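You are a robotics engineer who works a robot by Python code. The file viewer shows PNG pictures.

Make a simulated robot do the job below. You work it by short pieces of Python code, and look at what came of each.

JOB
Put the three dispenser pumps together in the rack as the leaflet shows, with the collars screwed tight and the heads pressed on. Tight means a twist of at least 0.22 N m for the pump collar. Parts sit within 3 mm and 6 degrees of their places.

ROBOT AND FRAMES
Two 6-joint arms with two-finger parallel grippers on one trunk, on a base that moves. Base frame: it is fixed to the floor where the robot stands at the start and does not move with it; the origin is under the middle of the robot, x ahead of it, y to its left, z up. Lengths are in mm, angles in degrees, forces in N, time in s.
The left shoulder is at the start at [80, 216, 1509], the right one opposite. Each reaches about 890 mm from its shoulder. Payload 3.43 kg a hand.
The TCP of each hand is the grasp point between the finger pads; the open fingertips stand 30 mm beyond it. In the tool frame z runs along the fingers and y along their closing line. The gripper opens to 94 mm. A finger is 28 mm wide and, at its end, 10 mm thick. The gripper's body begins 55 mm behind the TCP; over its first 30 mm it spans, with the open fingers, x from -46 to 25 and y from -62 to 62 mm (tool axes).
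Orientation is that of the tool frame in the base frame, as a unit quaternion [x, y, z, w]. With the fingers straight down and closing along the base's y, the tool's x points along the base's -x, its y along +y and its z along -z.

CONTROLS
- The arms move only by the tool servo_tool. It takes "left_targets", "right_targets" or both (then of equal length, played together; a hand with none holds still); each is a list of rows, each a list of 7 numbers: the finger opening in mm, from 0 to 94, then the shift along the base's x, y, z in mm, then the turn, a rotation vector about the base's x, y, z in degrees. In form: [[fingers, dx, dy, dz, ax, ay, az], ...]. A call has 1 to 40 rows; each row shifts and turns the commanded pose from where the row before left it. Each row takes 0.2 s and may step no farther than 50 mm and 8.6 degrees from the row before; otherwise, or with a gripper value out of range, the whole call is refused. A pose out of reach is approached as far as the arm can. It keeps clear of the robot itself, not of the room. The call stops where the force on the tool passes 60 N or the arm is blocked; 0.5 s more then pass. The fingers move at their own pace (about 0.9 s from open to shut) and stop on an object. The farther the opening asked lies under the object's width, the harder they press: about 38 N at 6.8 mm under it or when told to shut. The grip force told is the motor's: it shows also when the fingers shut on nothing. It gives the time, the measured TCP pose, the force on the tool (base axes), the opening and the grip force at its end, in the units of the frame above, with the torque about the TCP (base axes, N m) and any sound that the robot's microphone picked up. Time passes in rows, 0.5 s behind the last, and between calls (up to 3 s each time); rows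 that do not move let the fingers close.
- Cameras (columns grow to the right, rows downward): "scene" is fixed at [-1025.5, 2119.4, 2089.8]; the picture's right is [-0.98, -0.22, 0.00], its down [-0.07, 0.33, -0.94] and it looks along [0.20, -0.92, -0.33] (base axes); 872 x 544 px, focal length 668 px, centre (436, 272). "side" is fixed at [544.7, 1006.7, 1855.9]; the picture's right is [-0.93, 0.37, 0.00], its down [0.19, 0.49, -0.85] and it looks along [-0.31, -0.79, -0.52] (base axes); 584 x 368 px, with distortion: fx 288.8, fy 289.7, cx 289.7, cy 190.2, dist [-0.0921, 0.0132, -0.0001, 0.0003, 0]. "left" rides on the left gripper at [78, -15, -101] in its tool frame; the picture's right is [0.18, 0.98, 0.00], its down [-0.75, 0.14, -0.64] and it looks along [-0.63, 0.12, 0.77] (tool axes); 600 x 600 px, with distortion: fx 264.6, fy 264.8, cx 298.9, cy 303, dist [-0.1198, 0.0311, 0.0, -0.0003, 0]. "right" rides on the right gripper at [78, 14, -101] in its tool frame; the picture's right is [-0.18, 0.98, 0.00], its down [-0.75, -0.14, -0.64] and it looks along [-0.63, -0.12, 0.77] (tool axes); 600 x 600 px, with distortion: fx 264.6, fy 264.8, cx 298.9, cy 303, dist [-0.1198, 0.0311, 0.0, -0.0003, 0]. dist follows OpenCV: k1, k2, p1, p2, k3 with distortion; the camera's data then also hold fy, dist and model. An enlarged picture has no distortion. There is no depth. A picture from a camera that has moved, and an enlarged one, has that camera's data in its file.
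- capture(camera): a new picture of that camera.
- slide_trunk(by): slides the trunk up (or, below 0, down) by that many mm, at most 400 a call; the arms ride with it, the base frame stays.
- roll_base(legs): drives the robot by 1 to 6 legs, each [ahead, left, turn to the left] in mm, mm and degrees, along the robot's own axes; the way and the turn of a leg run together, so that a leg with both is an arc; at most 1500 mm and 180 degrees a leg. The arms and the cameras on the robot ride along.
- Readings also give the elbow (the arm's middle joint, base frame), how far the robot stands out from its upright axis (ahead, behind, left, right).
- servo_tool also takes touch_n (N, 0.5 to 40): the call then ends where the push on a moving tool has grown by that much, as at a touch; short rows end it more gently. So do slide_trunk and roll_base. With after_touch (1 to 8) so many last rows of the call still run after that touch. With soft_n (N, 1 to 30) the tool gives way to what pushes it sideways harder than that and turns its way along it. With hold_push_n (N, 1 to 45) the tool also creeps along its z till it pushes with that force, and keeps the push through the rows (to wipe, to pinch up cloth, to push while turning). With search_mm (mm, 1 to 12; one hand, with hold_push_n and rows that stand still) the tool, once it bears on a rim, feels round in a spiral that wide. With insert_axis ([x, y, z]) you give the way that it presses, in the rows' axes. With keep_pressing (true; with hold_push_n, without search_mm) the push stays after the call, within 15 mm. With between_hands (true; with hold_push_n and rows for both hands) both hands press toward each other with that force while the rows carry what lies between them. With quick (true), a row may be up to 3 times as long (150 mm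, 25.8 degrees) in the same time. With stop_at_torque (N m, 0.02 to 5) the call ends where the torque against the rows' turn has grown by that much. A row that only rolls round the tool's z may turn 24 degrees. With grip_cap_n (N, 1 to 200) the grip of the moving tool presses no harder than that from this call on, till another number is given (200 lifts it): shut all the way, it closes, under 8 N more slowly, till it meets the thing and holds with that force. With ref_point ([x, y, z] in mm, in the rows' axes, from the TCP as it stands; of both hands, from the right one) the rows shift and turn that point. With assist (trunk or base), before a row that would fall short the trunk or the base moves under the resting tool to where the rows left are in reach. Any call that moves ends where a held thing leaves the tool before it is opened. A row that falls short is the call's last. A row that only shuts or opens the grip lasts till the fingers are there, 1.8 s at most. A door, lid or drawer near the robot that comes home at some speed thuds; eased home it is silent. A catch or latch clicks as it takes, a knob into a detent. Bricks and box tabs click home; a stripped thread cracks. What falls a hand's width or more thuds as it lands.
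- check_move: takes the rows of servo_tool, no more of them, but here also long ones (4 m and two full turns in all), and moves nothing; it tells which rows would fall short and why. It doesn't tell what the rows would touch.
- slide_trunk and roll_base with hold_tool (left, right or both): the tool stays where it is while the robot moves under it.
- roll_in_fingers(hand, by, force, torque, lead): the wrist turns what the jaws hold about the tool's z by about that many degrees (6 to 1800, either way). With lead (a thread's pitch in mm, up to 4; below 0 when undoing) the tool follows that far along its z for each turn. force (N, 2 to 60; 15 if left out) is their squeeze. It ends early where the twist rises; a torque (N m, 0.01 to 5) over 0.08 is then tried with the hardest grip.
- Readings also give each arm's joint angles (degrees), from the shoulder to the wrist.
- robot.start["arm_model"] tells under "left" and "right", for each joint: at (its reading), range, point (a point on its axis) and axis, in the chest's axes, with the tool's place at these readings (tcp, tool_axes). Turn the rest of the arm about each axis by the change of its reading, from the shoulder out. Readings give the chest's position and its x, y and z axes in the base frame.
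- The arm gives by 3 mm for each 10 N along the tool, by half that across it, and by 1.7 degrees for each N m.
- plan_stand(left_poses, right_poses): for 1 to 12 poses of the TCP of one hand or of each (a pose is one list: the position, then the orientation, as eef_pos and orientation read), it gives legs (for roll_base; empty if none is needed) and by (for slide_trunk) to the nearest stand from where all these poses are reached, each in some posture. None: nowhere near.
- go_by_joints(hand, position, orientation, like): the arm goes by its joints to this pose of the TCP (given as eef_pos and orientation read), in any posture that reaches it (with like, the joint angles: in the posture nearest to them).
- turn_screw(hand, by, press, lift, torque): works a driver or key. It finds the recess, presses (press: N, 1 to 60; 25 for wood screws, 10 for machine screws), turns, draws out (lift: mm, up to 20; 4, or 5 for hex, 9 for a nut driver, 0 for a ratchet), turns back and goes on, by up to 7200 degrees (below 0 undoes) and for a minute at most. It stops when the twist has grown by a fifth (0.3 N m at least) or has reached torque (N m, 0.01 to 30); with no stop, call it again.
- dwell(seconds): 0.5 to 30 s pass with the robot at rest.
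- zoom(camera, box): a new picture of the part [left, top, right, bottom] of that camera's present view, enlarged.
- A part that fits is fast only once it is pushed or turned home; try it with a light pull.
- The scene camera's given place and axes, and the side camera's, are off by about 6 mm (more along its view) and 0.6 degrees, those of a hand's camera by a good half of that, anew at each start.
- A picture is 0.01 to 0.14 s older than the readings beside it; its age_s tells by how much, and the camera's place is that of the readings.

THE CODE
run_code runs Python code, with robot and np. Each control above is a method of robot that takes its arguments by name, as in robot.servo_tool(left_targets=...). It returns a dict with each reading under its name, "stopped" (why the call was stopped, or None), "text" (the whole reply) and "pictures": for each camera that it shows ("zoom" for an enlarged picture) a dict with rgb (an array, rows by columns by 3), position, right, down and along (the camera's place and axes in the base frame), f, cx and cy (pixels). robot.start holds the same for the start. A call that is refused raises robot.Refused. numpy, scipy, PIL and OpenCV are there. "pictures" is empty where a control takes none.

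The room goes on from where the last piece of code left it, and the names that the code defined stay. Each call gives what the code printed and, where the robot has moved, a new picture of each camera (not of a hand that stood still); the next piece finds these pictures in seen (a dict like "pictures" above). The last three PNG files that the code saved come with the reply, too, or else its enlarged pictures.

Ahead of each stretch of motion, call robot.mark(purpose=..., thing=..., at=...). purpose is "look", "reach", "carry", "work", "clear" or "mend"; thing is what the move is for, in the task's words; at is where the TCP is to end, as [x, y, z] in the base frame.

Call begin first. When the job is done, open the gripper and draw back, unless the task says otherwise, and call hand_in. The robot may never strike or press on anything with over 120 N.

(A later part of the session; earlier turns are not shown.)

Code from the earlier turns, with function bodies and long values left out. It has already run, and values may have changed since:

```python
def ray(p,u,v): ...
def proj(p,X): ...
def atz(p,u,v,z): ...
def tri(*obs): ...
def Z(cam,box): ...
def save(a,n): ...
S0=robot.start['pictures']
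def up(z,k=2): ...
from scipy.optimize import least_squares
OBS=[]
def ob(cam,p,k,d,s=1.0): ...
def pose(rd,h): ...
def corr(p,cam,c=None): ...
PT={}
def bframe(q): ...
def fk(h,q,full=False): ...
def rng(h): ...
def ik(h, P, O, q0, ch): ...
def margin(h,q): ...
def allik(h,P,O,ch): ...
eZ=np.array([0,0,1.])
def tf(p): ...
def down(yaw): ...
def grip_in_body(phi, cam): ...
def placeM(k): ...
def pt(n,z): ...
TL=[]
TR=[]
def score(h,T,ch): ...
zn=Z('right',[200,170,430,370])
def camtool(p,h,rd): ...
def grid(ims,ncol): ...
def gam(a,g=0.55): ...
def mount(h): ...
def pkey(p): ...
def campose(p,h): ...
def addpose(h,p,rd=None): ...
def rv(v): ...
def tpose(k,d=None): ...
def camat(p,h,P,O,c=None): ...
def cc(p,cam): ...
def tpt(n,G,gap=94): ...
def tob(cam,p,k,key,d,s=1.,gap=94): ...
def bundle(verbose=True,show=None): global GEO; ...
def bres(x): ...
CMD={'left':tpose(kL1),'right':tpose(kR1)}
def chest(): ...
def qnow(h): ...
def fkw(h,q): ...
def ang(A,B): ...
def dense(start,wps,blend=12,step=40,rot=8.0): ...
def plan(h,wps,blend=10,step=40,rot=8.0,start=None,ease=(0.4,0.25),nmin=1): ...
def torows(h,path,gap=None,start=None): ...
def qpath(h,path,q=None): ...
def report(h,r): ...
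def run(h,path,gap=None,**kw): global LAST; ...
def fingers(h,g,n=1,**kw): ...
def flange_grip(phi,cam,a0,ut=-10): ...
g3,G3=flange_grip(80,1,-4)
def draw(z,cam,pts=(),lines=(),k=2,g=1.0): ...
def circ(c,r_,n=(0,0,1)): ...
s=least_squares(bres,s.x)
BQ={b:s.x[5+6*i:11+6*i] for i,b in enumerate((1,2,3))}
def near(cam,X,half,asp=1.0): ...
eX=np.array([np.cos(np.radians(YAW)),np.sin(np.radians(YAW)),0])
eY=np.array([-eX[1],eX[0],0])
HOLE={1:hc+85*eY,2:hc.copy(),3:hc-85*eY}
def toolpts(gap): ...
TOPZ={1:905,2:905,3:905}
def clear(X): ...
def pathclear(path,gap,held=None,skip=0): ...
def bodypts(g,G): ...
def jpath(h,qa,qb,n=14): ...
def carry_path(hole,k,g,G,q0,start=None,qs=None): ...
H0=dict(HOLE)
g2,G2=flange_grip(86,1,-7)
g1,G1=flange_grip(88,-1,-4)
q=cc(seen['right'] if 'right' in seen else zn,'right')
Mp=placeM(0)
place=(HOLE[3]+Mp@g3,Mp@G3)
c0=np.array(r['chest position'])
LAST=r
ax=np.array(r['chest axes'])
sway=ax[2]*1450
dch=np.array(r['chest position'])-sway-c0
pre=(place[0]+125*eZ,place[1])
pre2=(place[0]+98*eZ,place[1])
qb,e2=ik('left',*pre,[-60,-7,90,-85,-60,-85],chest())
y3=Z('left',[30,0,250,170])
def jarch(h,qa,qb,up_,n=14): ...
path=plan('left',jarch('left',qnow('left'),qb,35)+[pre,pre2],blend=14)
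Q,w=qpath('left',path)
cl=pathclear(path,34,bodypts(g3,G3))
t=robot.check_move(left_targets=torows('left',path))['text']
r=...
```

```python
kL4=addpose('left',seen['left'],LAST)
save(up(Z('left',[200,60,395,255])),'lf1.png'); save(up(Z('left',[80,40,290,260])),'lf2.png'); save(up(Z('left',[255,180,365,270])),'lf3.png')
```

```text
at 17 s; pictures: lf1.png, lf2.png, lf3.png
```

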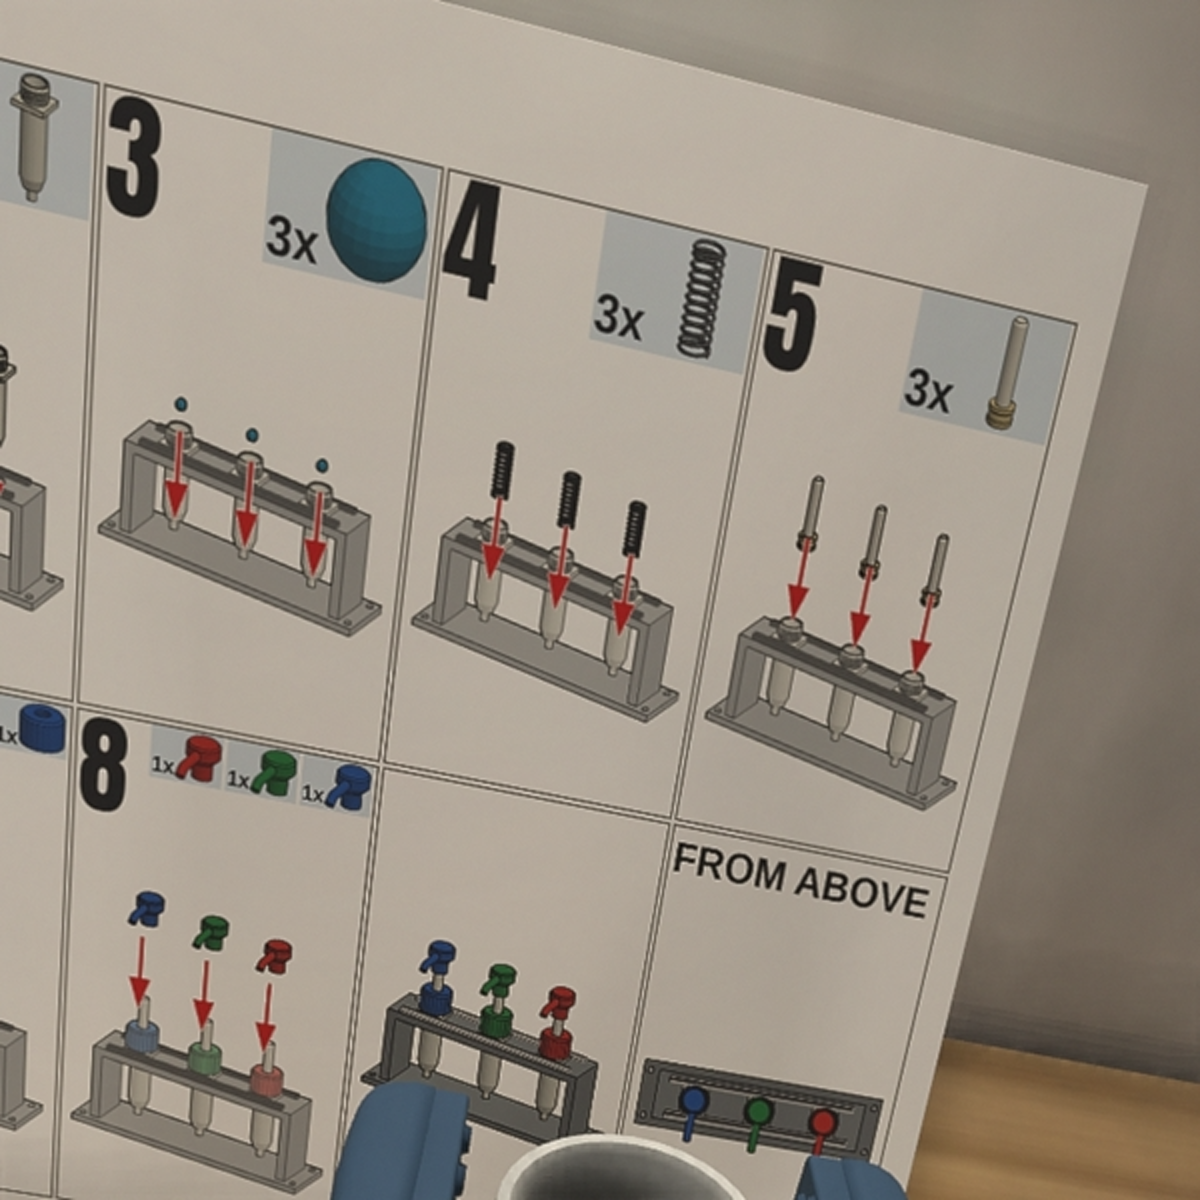

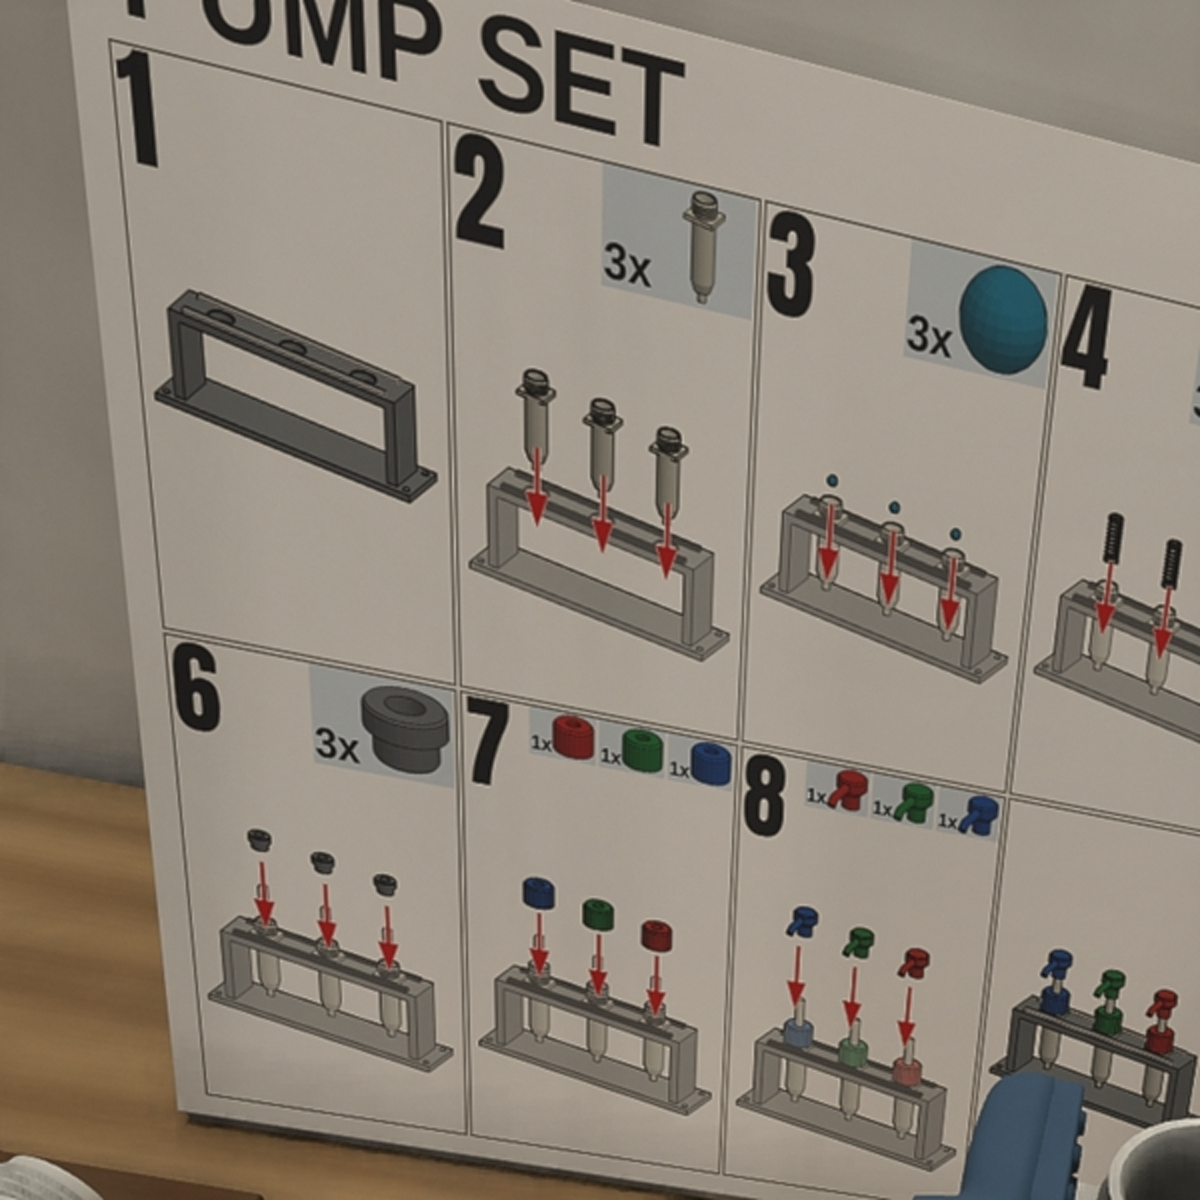

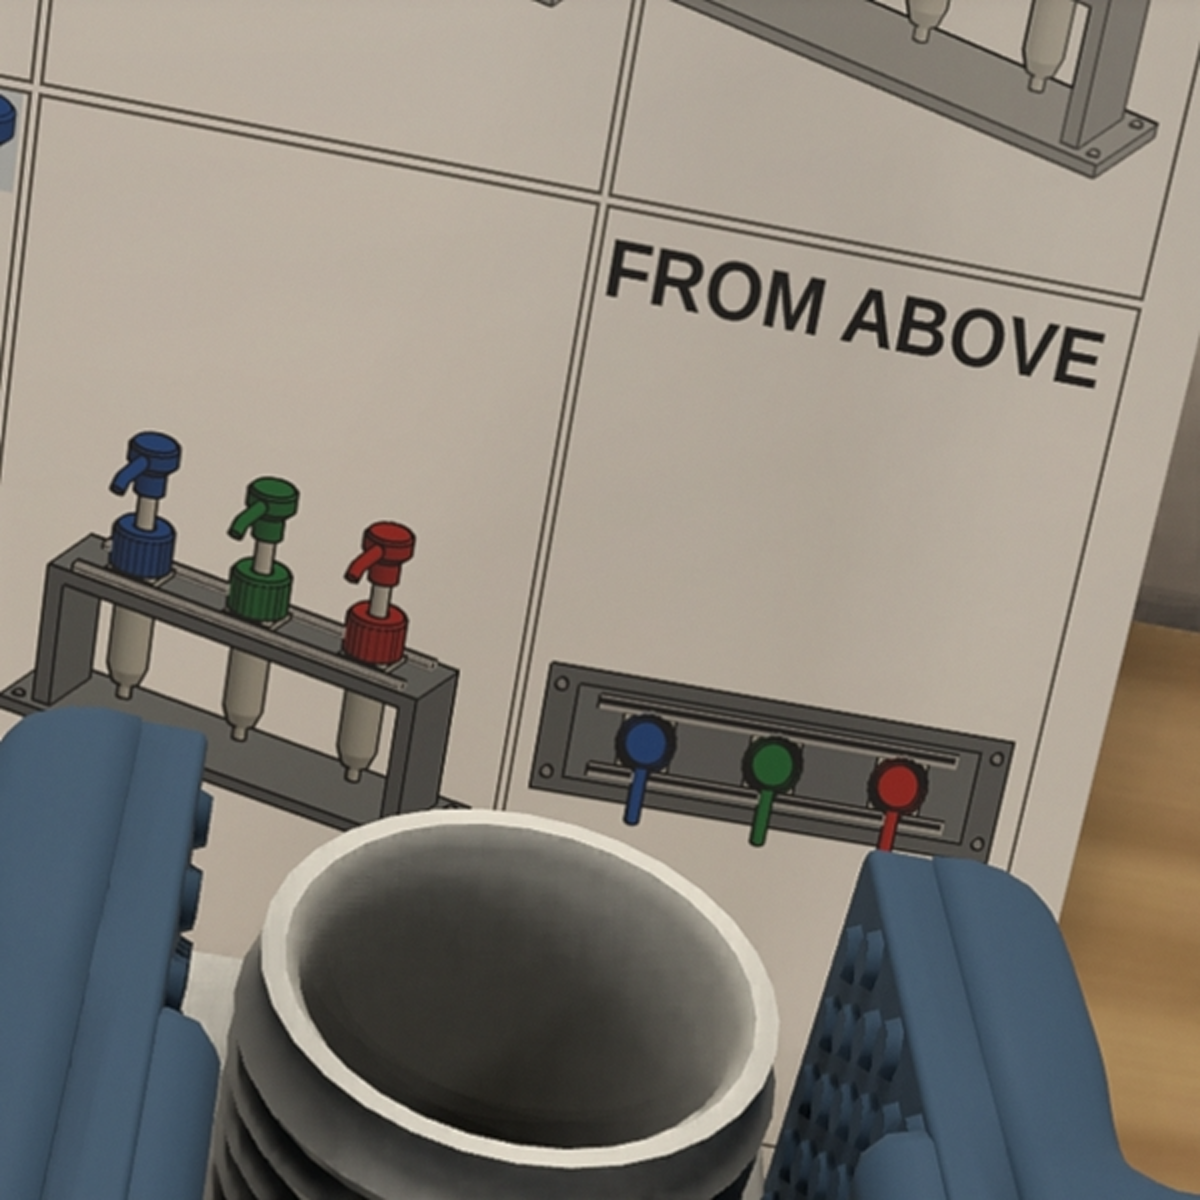

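```python
def bodylines(c,M):
    a=M[:,0]; L=[circ(c+a*t,r_,a) for t,r_ in((-84,4),(-66,13.3),(20.8,13.5))]
    for t in(0,4.7): L.append(np.array([c+M@[t,w*17,u*17] for w,u in((1,1),(1,-1),(-1,-1),(-1,1),(1,1))]))
    return L
L=bodylines(HOLE[3]+98*eZ,Mp)+[circ(HOLE[i],14.5) for i in(1,2,3)]
w1=near('scene',HOLE[3]+[0,0,50],36); w2=near('side',HOLE[3]+[0,0,50],30); w3=Z('left',[0,270,150,420])
save(draw(w1,'scene',[],L,g=0.8),'w1.png'); save(draw(w2,'side',[],L,g=0.8),'w2.png'); save(draw(w3,'left',[PT[n] for n in('RKfl','RKbl','sfl')],L[-3:-2]),'w3.png')
```

```text
at 17 s; pictures: w1.png, w2.png, w3.png
```

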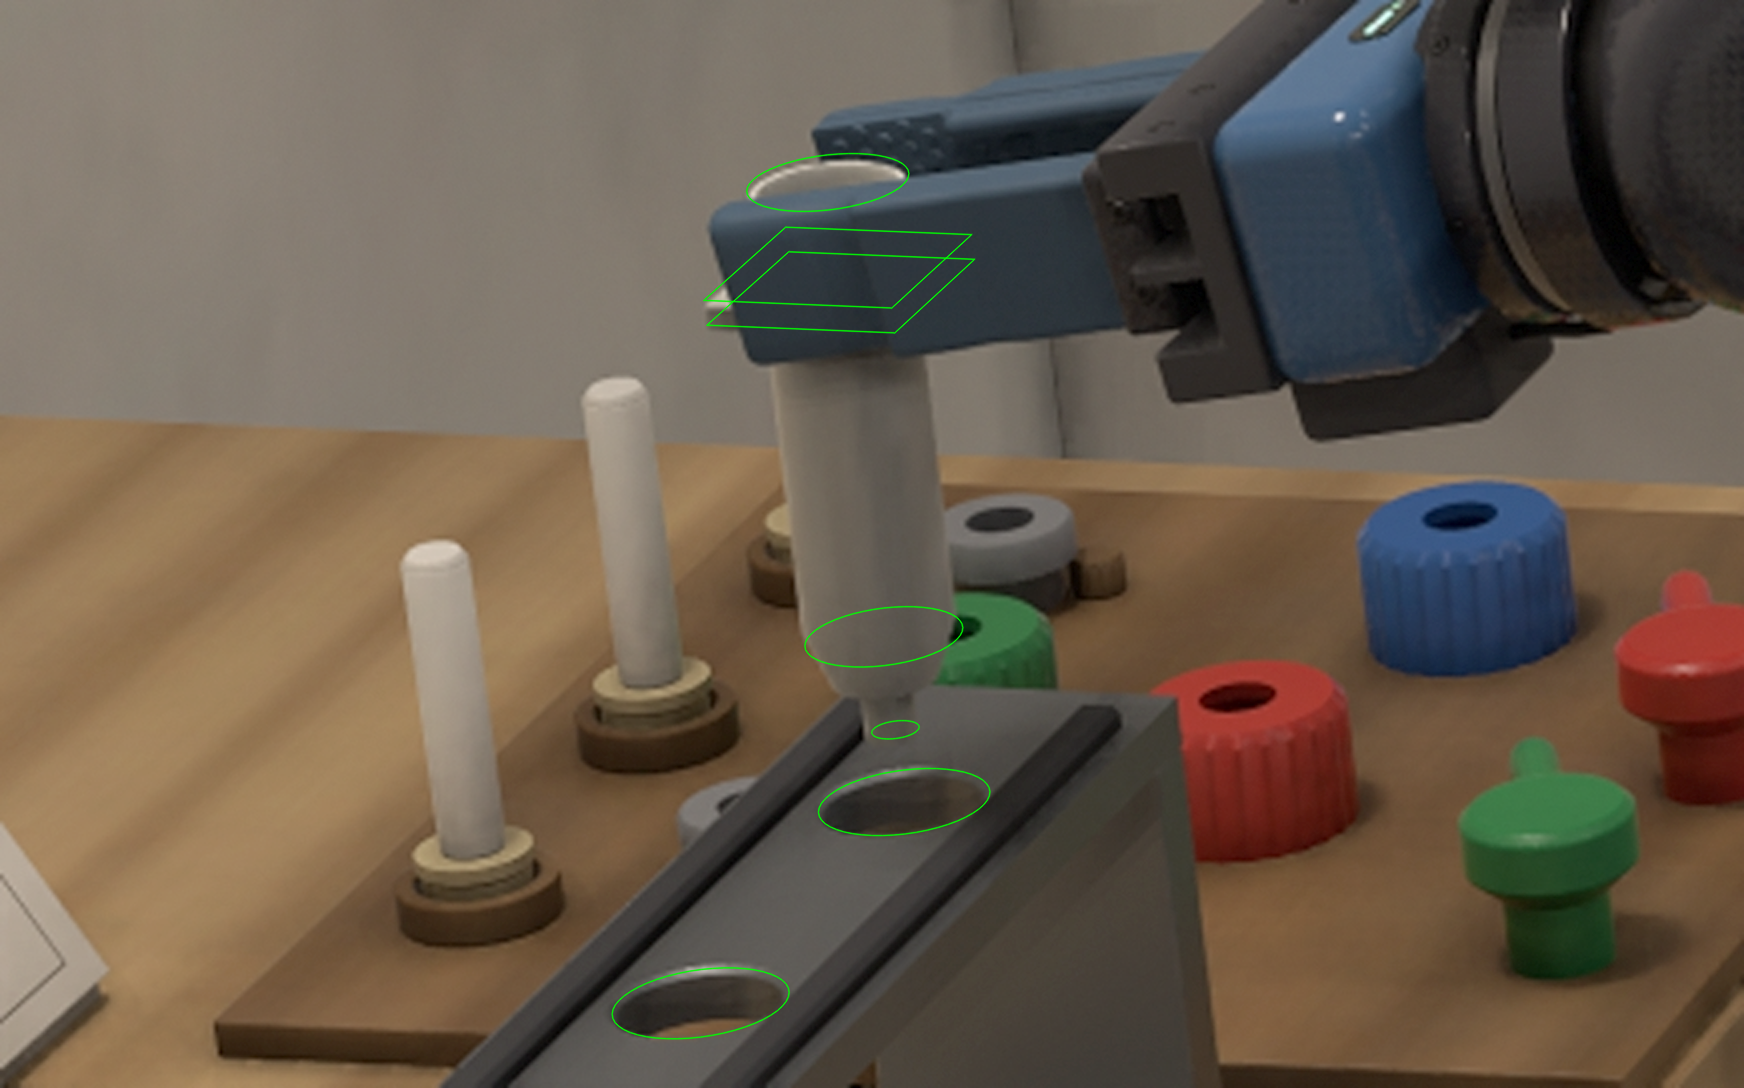

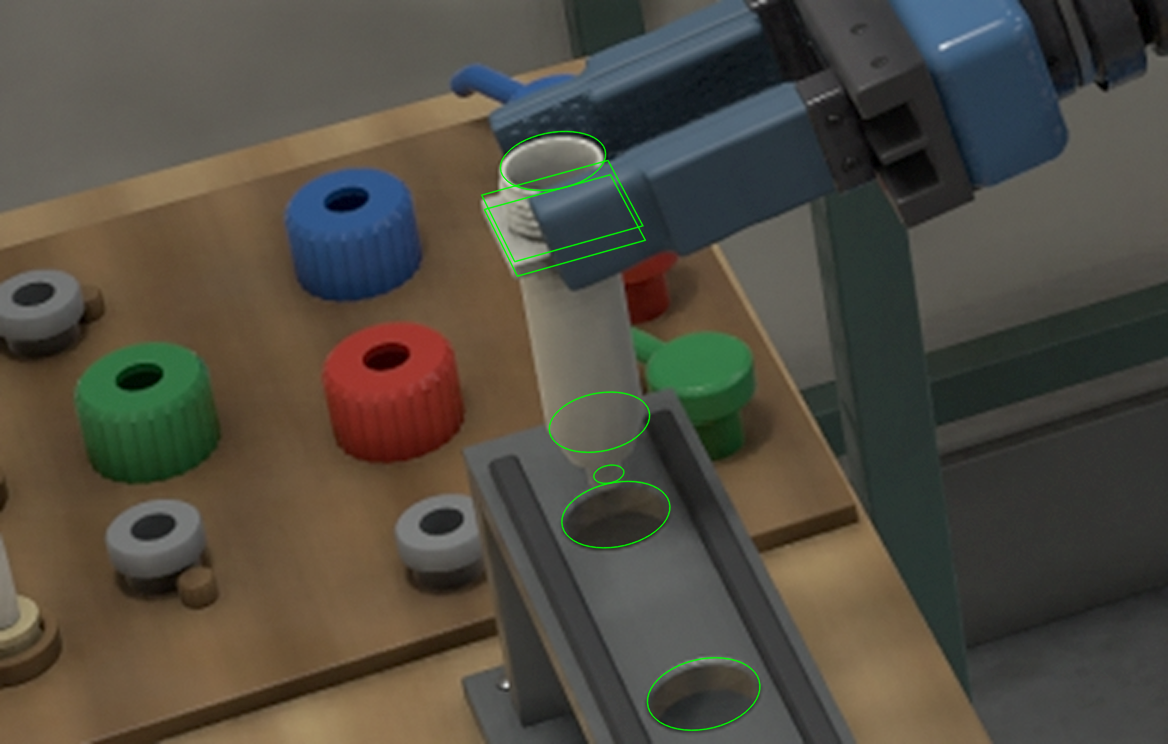

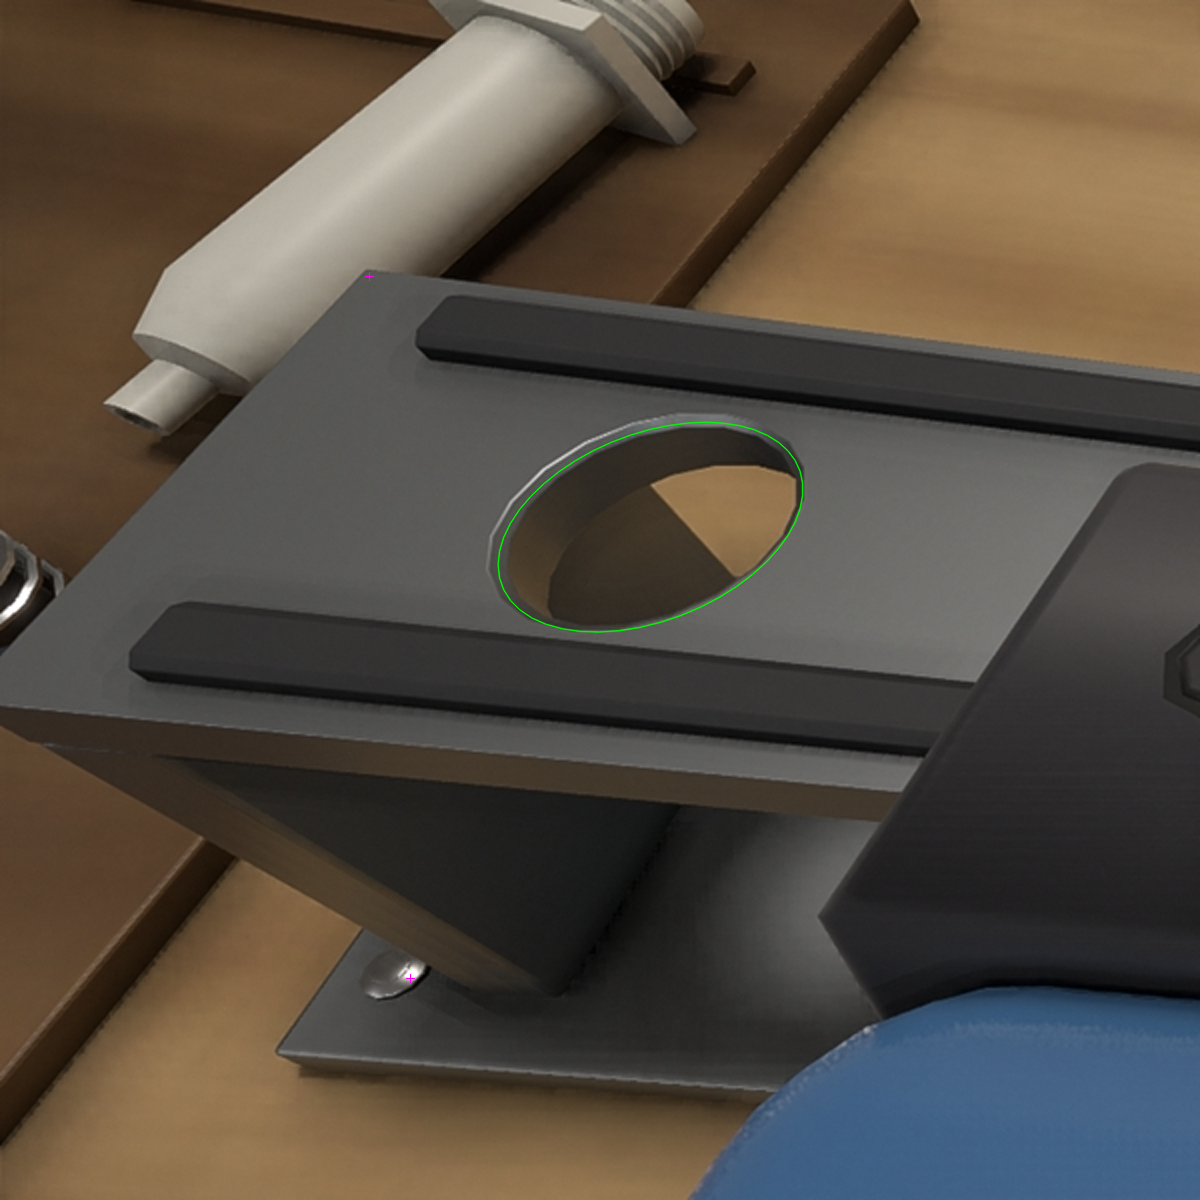

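```python
ob('left',w3,2,dict(h1=(647,521),RKbl=(367,269),RBfl=(275,1052),LTbr=(908,-2),B1tip=(135,417)),1.2)
OBS[:]=[o for o in OBS if not(o[1]['f']==w3['f'] and o[4]=='LTbr')]
ob('left',y3,1,dict(RBbl=(256,390),sbl=(207,339),sfl=(88,26),sp1t=(457,421),B1tip=(504,487)),1.2)
tgt=(place[0]-0.7*eX+6.5*eZ,place[1])
r=run('left',plan('left',[(tgt[0]+80*eZ,tgt[1]),tgt],blend=3,step=8),touch_n=8)
w1=near('scene',HOLE[3]+[0,0,10],30); w2=near('side',HOLE[3]+[0,0,10],28); w3=near('left',HOLE[3]+[0,0,10],75)
```

```text
left t 21.4 stop: None | pos [ 471.4 -251.4  923.9] err [ 1.1  -0.4   0.81] rot err [ 0.06  0.41 -0.45] F [0.3, -0.3, -0.4] T [0.0, 0.0, 0.02] gap 33.1 grip 22.1 chest z 1508.1
    ["left joints allow a turn about the tool's z of: [110.0, -230.0]"]
at 21 s; pictures: scene, left, side, 118_zoom.png, 120_zoom.png, 122_zoom.png
```

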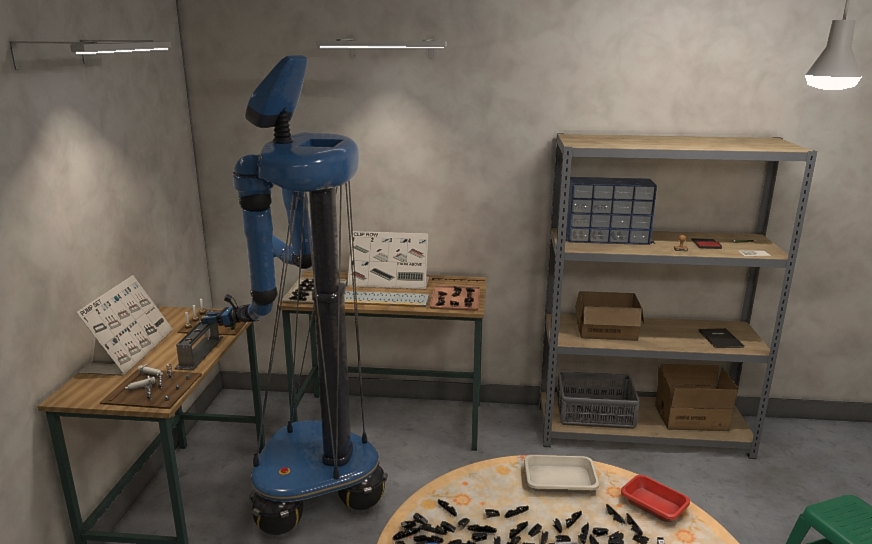

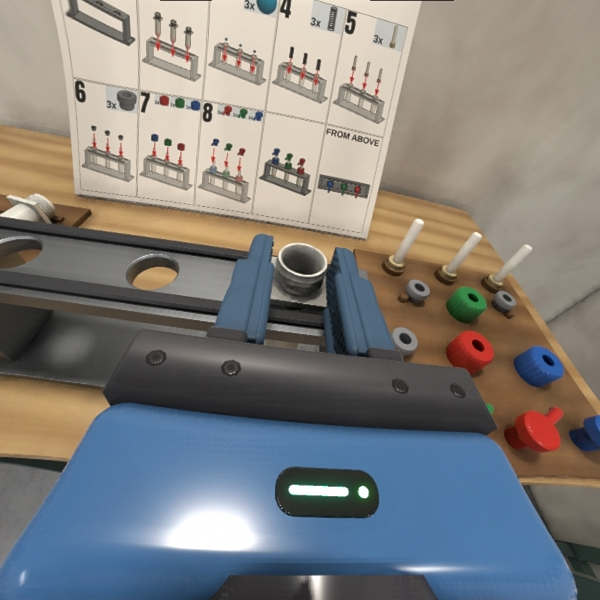

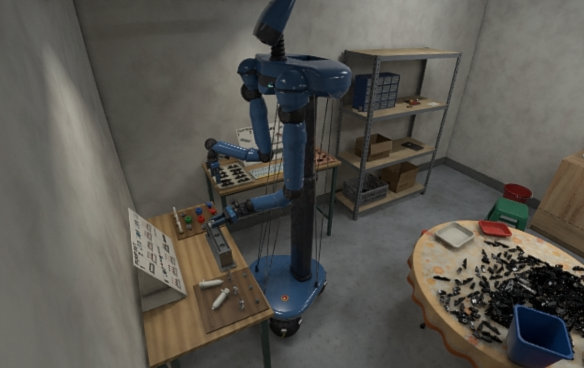

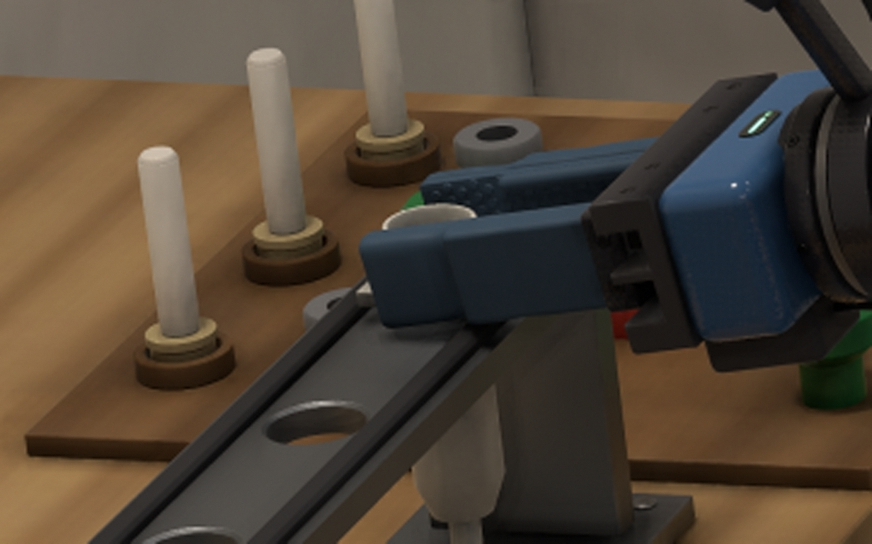

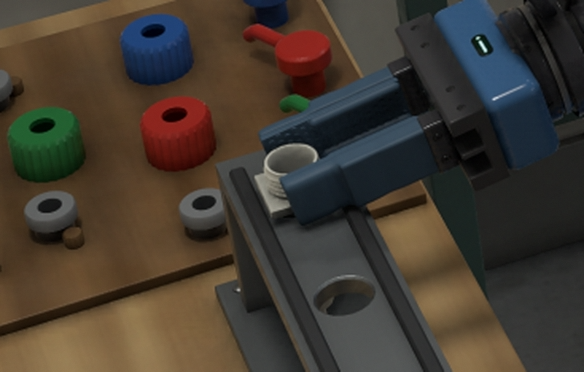

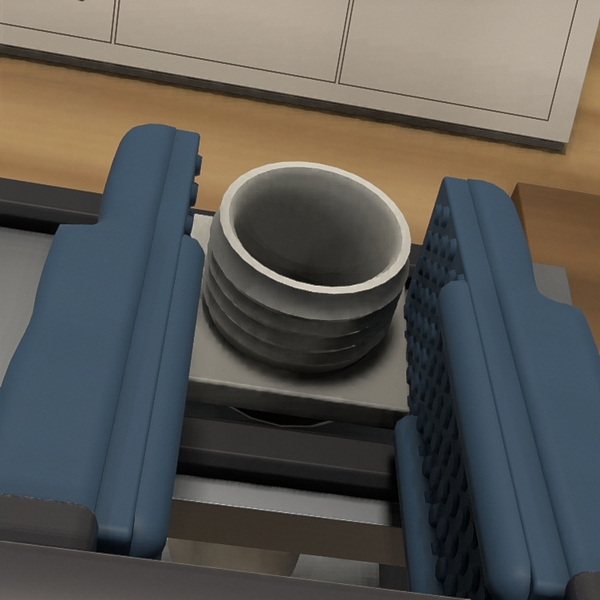

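```python
kL5=addpose('left',seen['left'],LAST)
v1=Z('left',[0,190,220,330]); v2=Z('left',[370,200,590,420])
robot.mark(purpose='clear',thing='first pump body',at=list(map(float,CMD['left'][0])))
r=fingers('left',40)
w2=near('side',HOLE[3]+[0,0,10],28); w3=near('left',HOLE[3]+[0,0,10],75)
save(draw(v1,'left',[],[circ(HOLE[i],14.8) for i in(1,2)]),'v1.png'); save(draw(v2,'left',[PT[n] for n in('p1t','p2t','p3t','cB','cR','cG','bu1','bu2','bu3','RTbl')]),'v2.png')
save(grid([draw(w2,'side',[],bodylines(HOLE[3],Mp),k=1),draw(w3,'left',[],bodylines(HOLE[3],Mp)[2:],k=1)],2),'w.png')
```

```text
left t 22.1 stop: None | pos [ 471.6 -251.4  923.7] err [ 1.3  -0.4   0.61] rot err [ 0.06  0.32 -0.45] F [0.2, -0.2, 1.2] T [0.01, 0.0, 0.01] gap 39.8 grip 0.0 chest z 1508.1
    ["left joints allow a turn about the tool's z of: [110.0, -230.0]"]
at 22 s; pictures: scene, left, side, v1.png, v2.png, w.png
```

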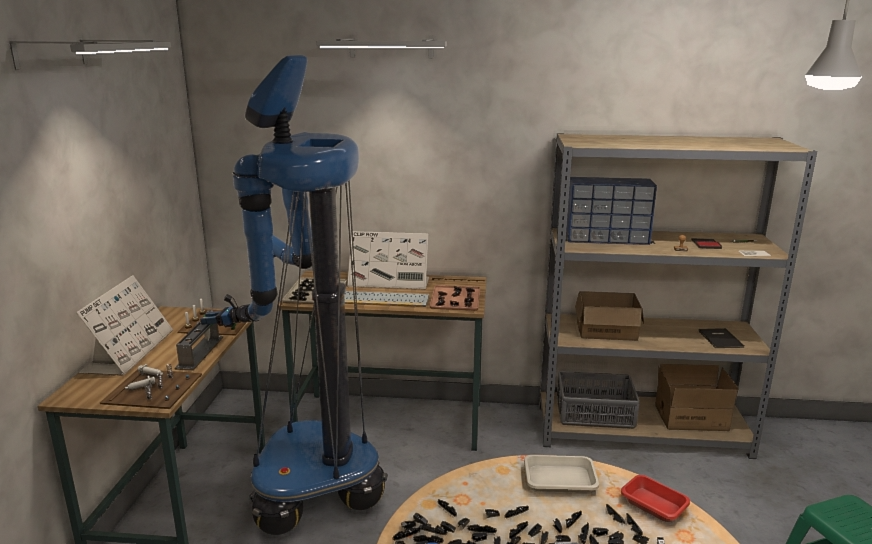

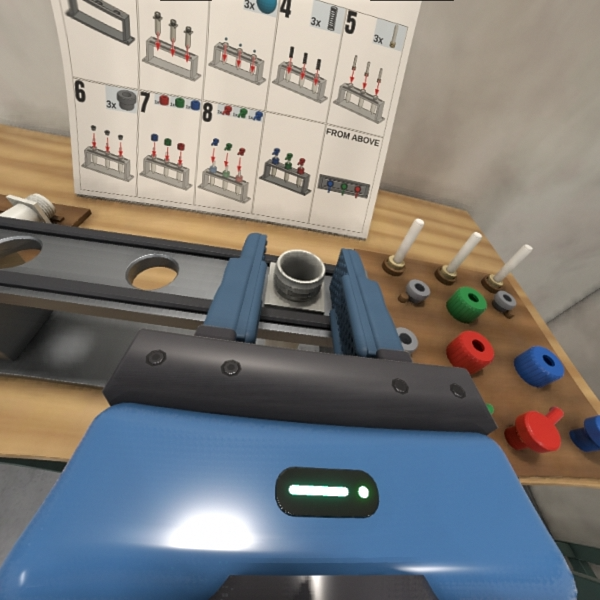

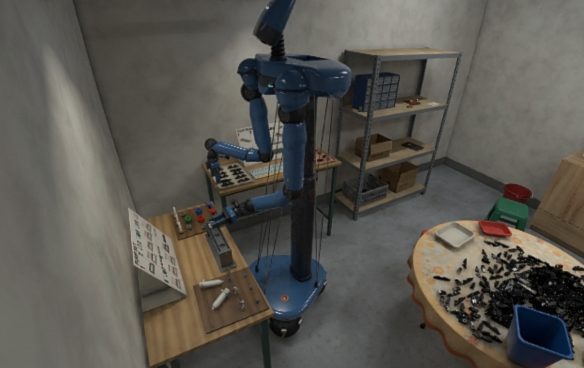

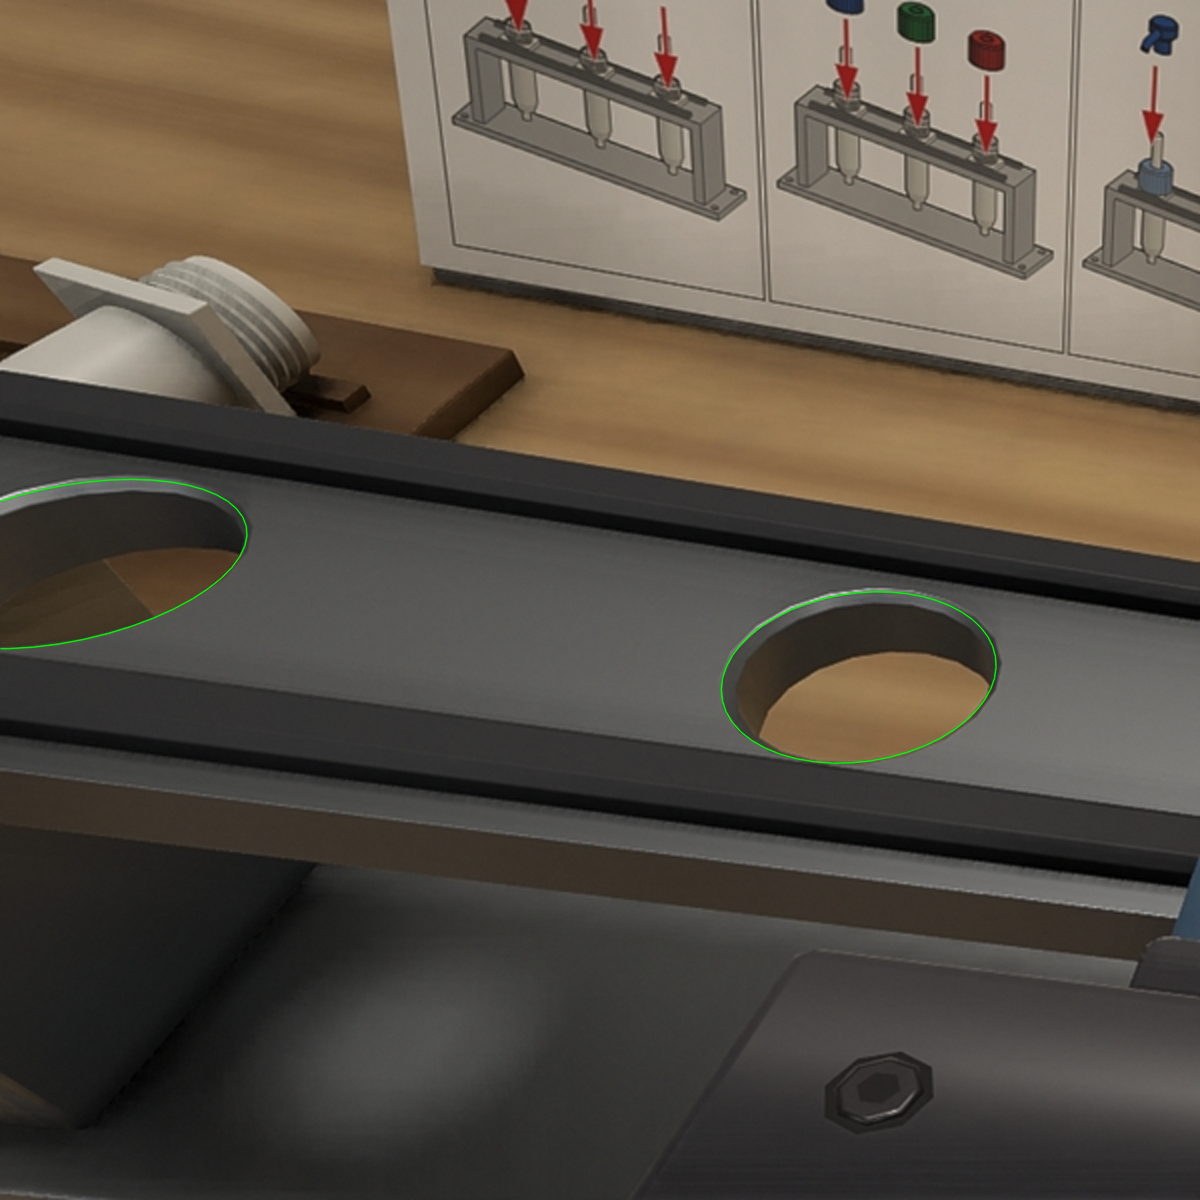

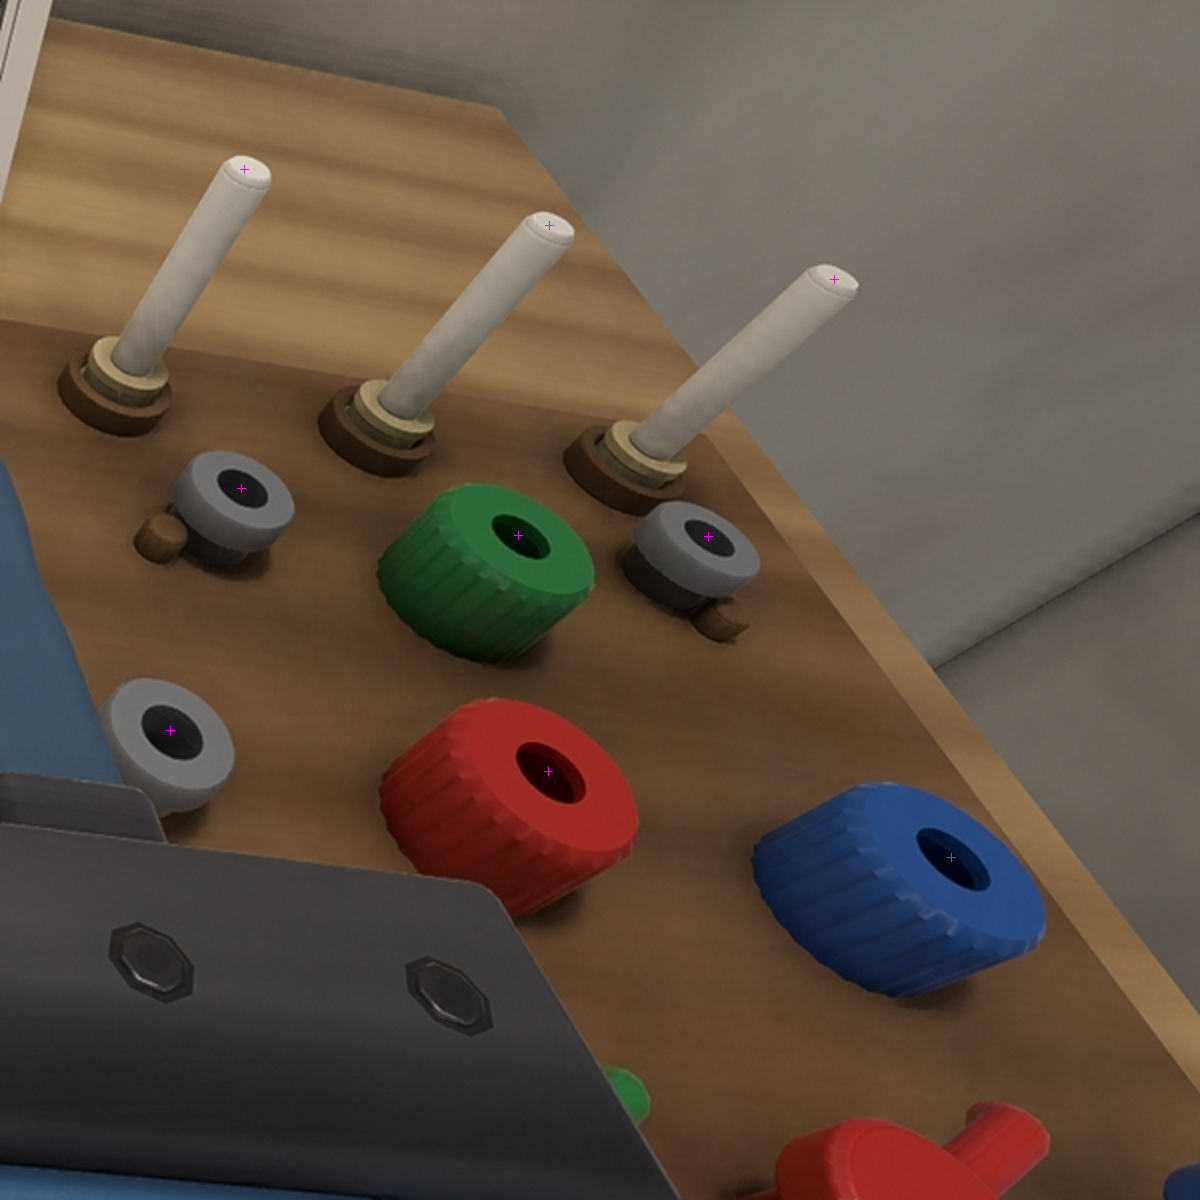

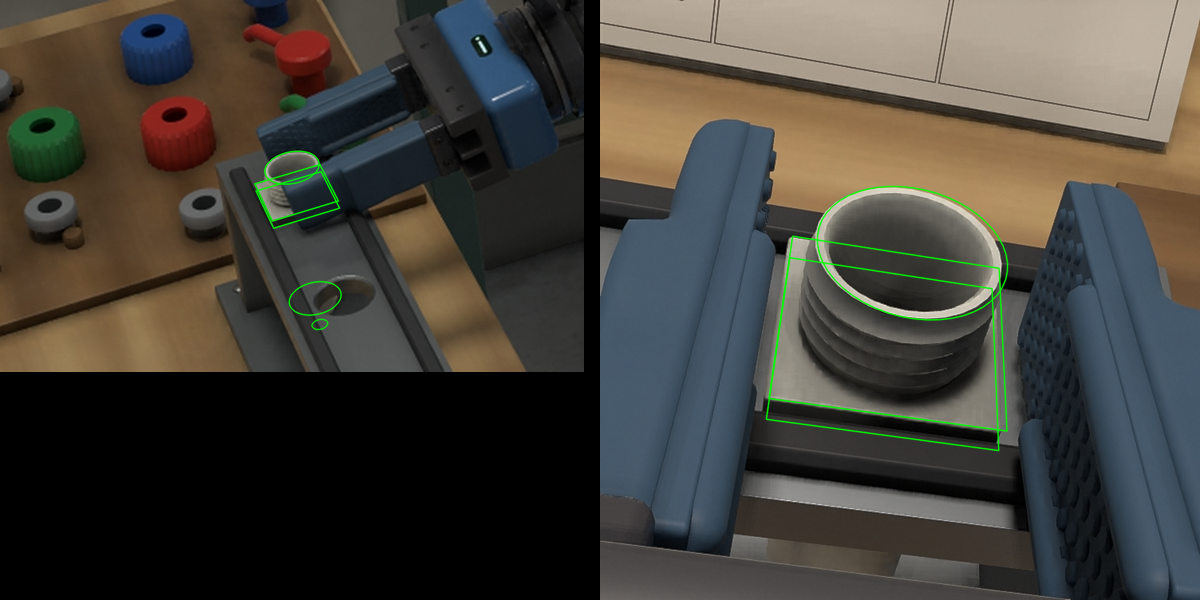

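```python
ob('left',v1,2,dict(h2=(861,676),LTbr=(513,350),leafT=(421,264),B1p1B=(33,268),B1p1T=(51,258),B1m1B=(187,314),B1m1T=(208,301)),1)
ob('left',v2,2,dict(p1t=(247,168),p2t=(549,223),p3t=(833,276),bu2=(243,489),bu3=(709,538),bu1=(172,732),cG=(521,537),cR=(551,773),cB=(954,859),RTbr=(712,440)),1)
OBS[:]=[o for o in OBS if not(o[1]['f']==v2['f'] and o[4]=='RTbr')]
bundle(show=['h1','h2','h3','sp1t','sp2t','sp3t','p1t','cG'])
s=least_squares(bres,s.x); BQ={b:s.x[5+6*i:11+6*i] for i,b in enumerate((1,2,3))}; print(BQ)
hc=(PT['h1']+PT['h2']+PT['h3'])/3; HOLE={1:hc+85*eY,2:hc.copy(),3:hc-85*eY}; print(HOLE)
TOPZ[3]=923
M=bframe(BQ[2]); pick=(BQ[2][:3]+M@g2,M@G2); print(pick)
lift=(CMD['left'][0]+45*eZ,CMD['left'][1]); pre=(pick[0]+90*eZ,pick[1]); pre2=(pick[0]+54*eZ,pick[1])
qa,_=ik('left',*lift,qnow('left'),chest()); qb,_=ik('left',*pre,[20,10,80,0,-80,10],chest())
path=plan('left',[lift]+jarch('left',qa,qb,25)+[pre,pre2],blend=10)
Q,w=qpath('left',path); print(len(path),w); cl=pathclear(path,43,None,skip=3); print(cl); print(np.array([p for p,o in path[:5]]))
t=robot.check_move(left_targets=torows('left',path))['text']; print(t)
if t.startswith('every') and min(v[0] for v in cl.values())>3:
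    robot.mark(purpose='reach',thing='second pump body',at=list(map(float,pick[0])))
    r=run('left',path,43)
    k=addpose('left',robot.capture(camera='left')['pictures']['left'],r)
    w3=near('left',BQ[2][:3]+[-10,0,15],90)
    fin=[np.array([[sx*14,sy*yy,30] for sx,yy in((1,22),(1,32),(-1,32),(-1,22),(1,22))])@pick[1].T+pick[0] for sy in(-1,1)]
    save(draw(w3,'left',[],bodylines(BQ[2][:3],M)[2:]+[circ(PT['sp2t'],9.1)]+fin),'w.png')
```

```text
{'scene': array([-0.42,  0.31, -0.13,  3.94, -1.65,  0.26]), 'side': array([-0.28, -0.16, -0.22, -4.98,  0.16,  6.09]), 'left': array([ 0.31, -0.05, -0.13, -0.64,  0.52, -0.13]), 'right': array([-0.05,  0.2 ,  0.15, -0.29, -0.41,  0.63])} 
GEO [ 13.7   29.89   0.76  24.26  21.58  39.39 -64.17   7.49  15.85 -48.63] 
poses [array([-0.05,  0.08, -0.05, -0.33, -0.33, -0.2 ]), array([0., 0., 0., 0., 0., 0.]), array([-0.03,  0.02,  0.02, -0.01, -0.38,  0.14]), array([0., 0., 0., 0., 0., 0.]), array([-0.06,  0.  ,  0.06, -0.08, -0.26, -0.13]), array([ 0.  ,  0.03,  0.02,  0.3 ,  0.26, -0.13])]
h1 [471.9 -79.2 901.6] [0.4 0.4 0.5] | h2 [ 482.2 -163.7  901.6] [0.4 0.4 0.4] | h3 [ 492.3 -247.4  901.8] [0.4 0.5 0.5] | sp1t [472.3  68.7 861.6] [0.5 0.4 0.6] | sp2t [464.7 148.5 861.5] [0.5 0.5 0.6] | sp3t [457.6 227.6 861.5] [0.4 0.4 0.6] | p1t [ 661.7 -368.6  882.5] [1.  0.7 0.7] | cG [ 614.2 -457.4  833.7] [0.6 0.6 0.5] | 
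rms 0.4848346191135546 [(('scene', ('pad', 1, -1)), array([3.1, 0.4]))]
{1: array([588.47,  62.89, 824.9 ,  -4.2 ,   3.81,   0.18]), 2: array([512.53, 144.51, 825.02, 220.95,   4.01,   0.06]), 3: array([533.7 , 234.61, 824.82, 185.31,   0.21,   0.26])}
{1: array([471.85, -79.06, 901.68]), 2: array([ 482.14, -163.43,  901.68]), 3: array([ 492.42, -247.81,  901.68])}
(array([506.8 , 139.56, 846.5 ]), array([[-0.76, -0.66,  0.  ],
       [-0.66,  0.76, -0.  ],
       [ 0.  , -0.  , -1.  ]]))
31 (np.float64(23.4), 27, array([ 19.,  13.,  79.,  -3., -92.,   9.]))
{'table': (63, 30), 'rack': (10, 13), 'bodies': (28, 30), 'sp1': (33, 22), 'sp2': (8, 30), 'sp3': (56, 30), 'top1': (19, 11), 'top2': (31, 6), 'top3': (32, 5), 'leaf': (162, 24)}
[[ 470.31 -250.99  938.56]
 [ 472.72 -246.65  966.71]
 [ 482.94 -228.3   967.2 ]
 [ 492.48 -209.93  966.35]
 [ 500.07 -191.49  965.11]]
every row is in reach
left t 28.7 stop: None | pos [508.3 139.4 900.7] err [ 1.5  -0.16  0.2 ] rot err [ 0.42  0.04 -0.35] F [0.6, -0.1, 0.2] T [0.01, -0.01, 0.01] gap 43.1 grip 0.0 chest z 1508.1
    ["left joints allow a turn about the tool's z of: [180.0, -160.0]"]
at 29 s; pictures: scene, left, side, w.png
```

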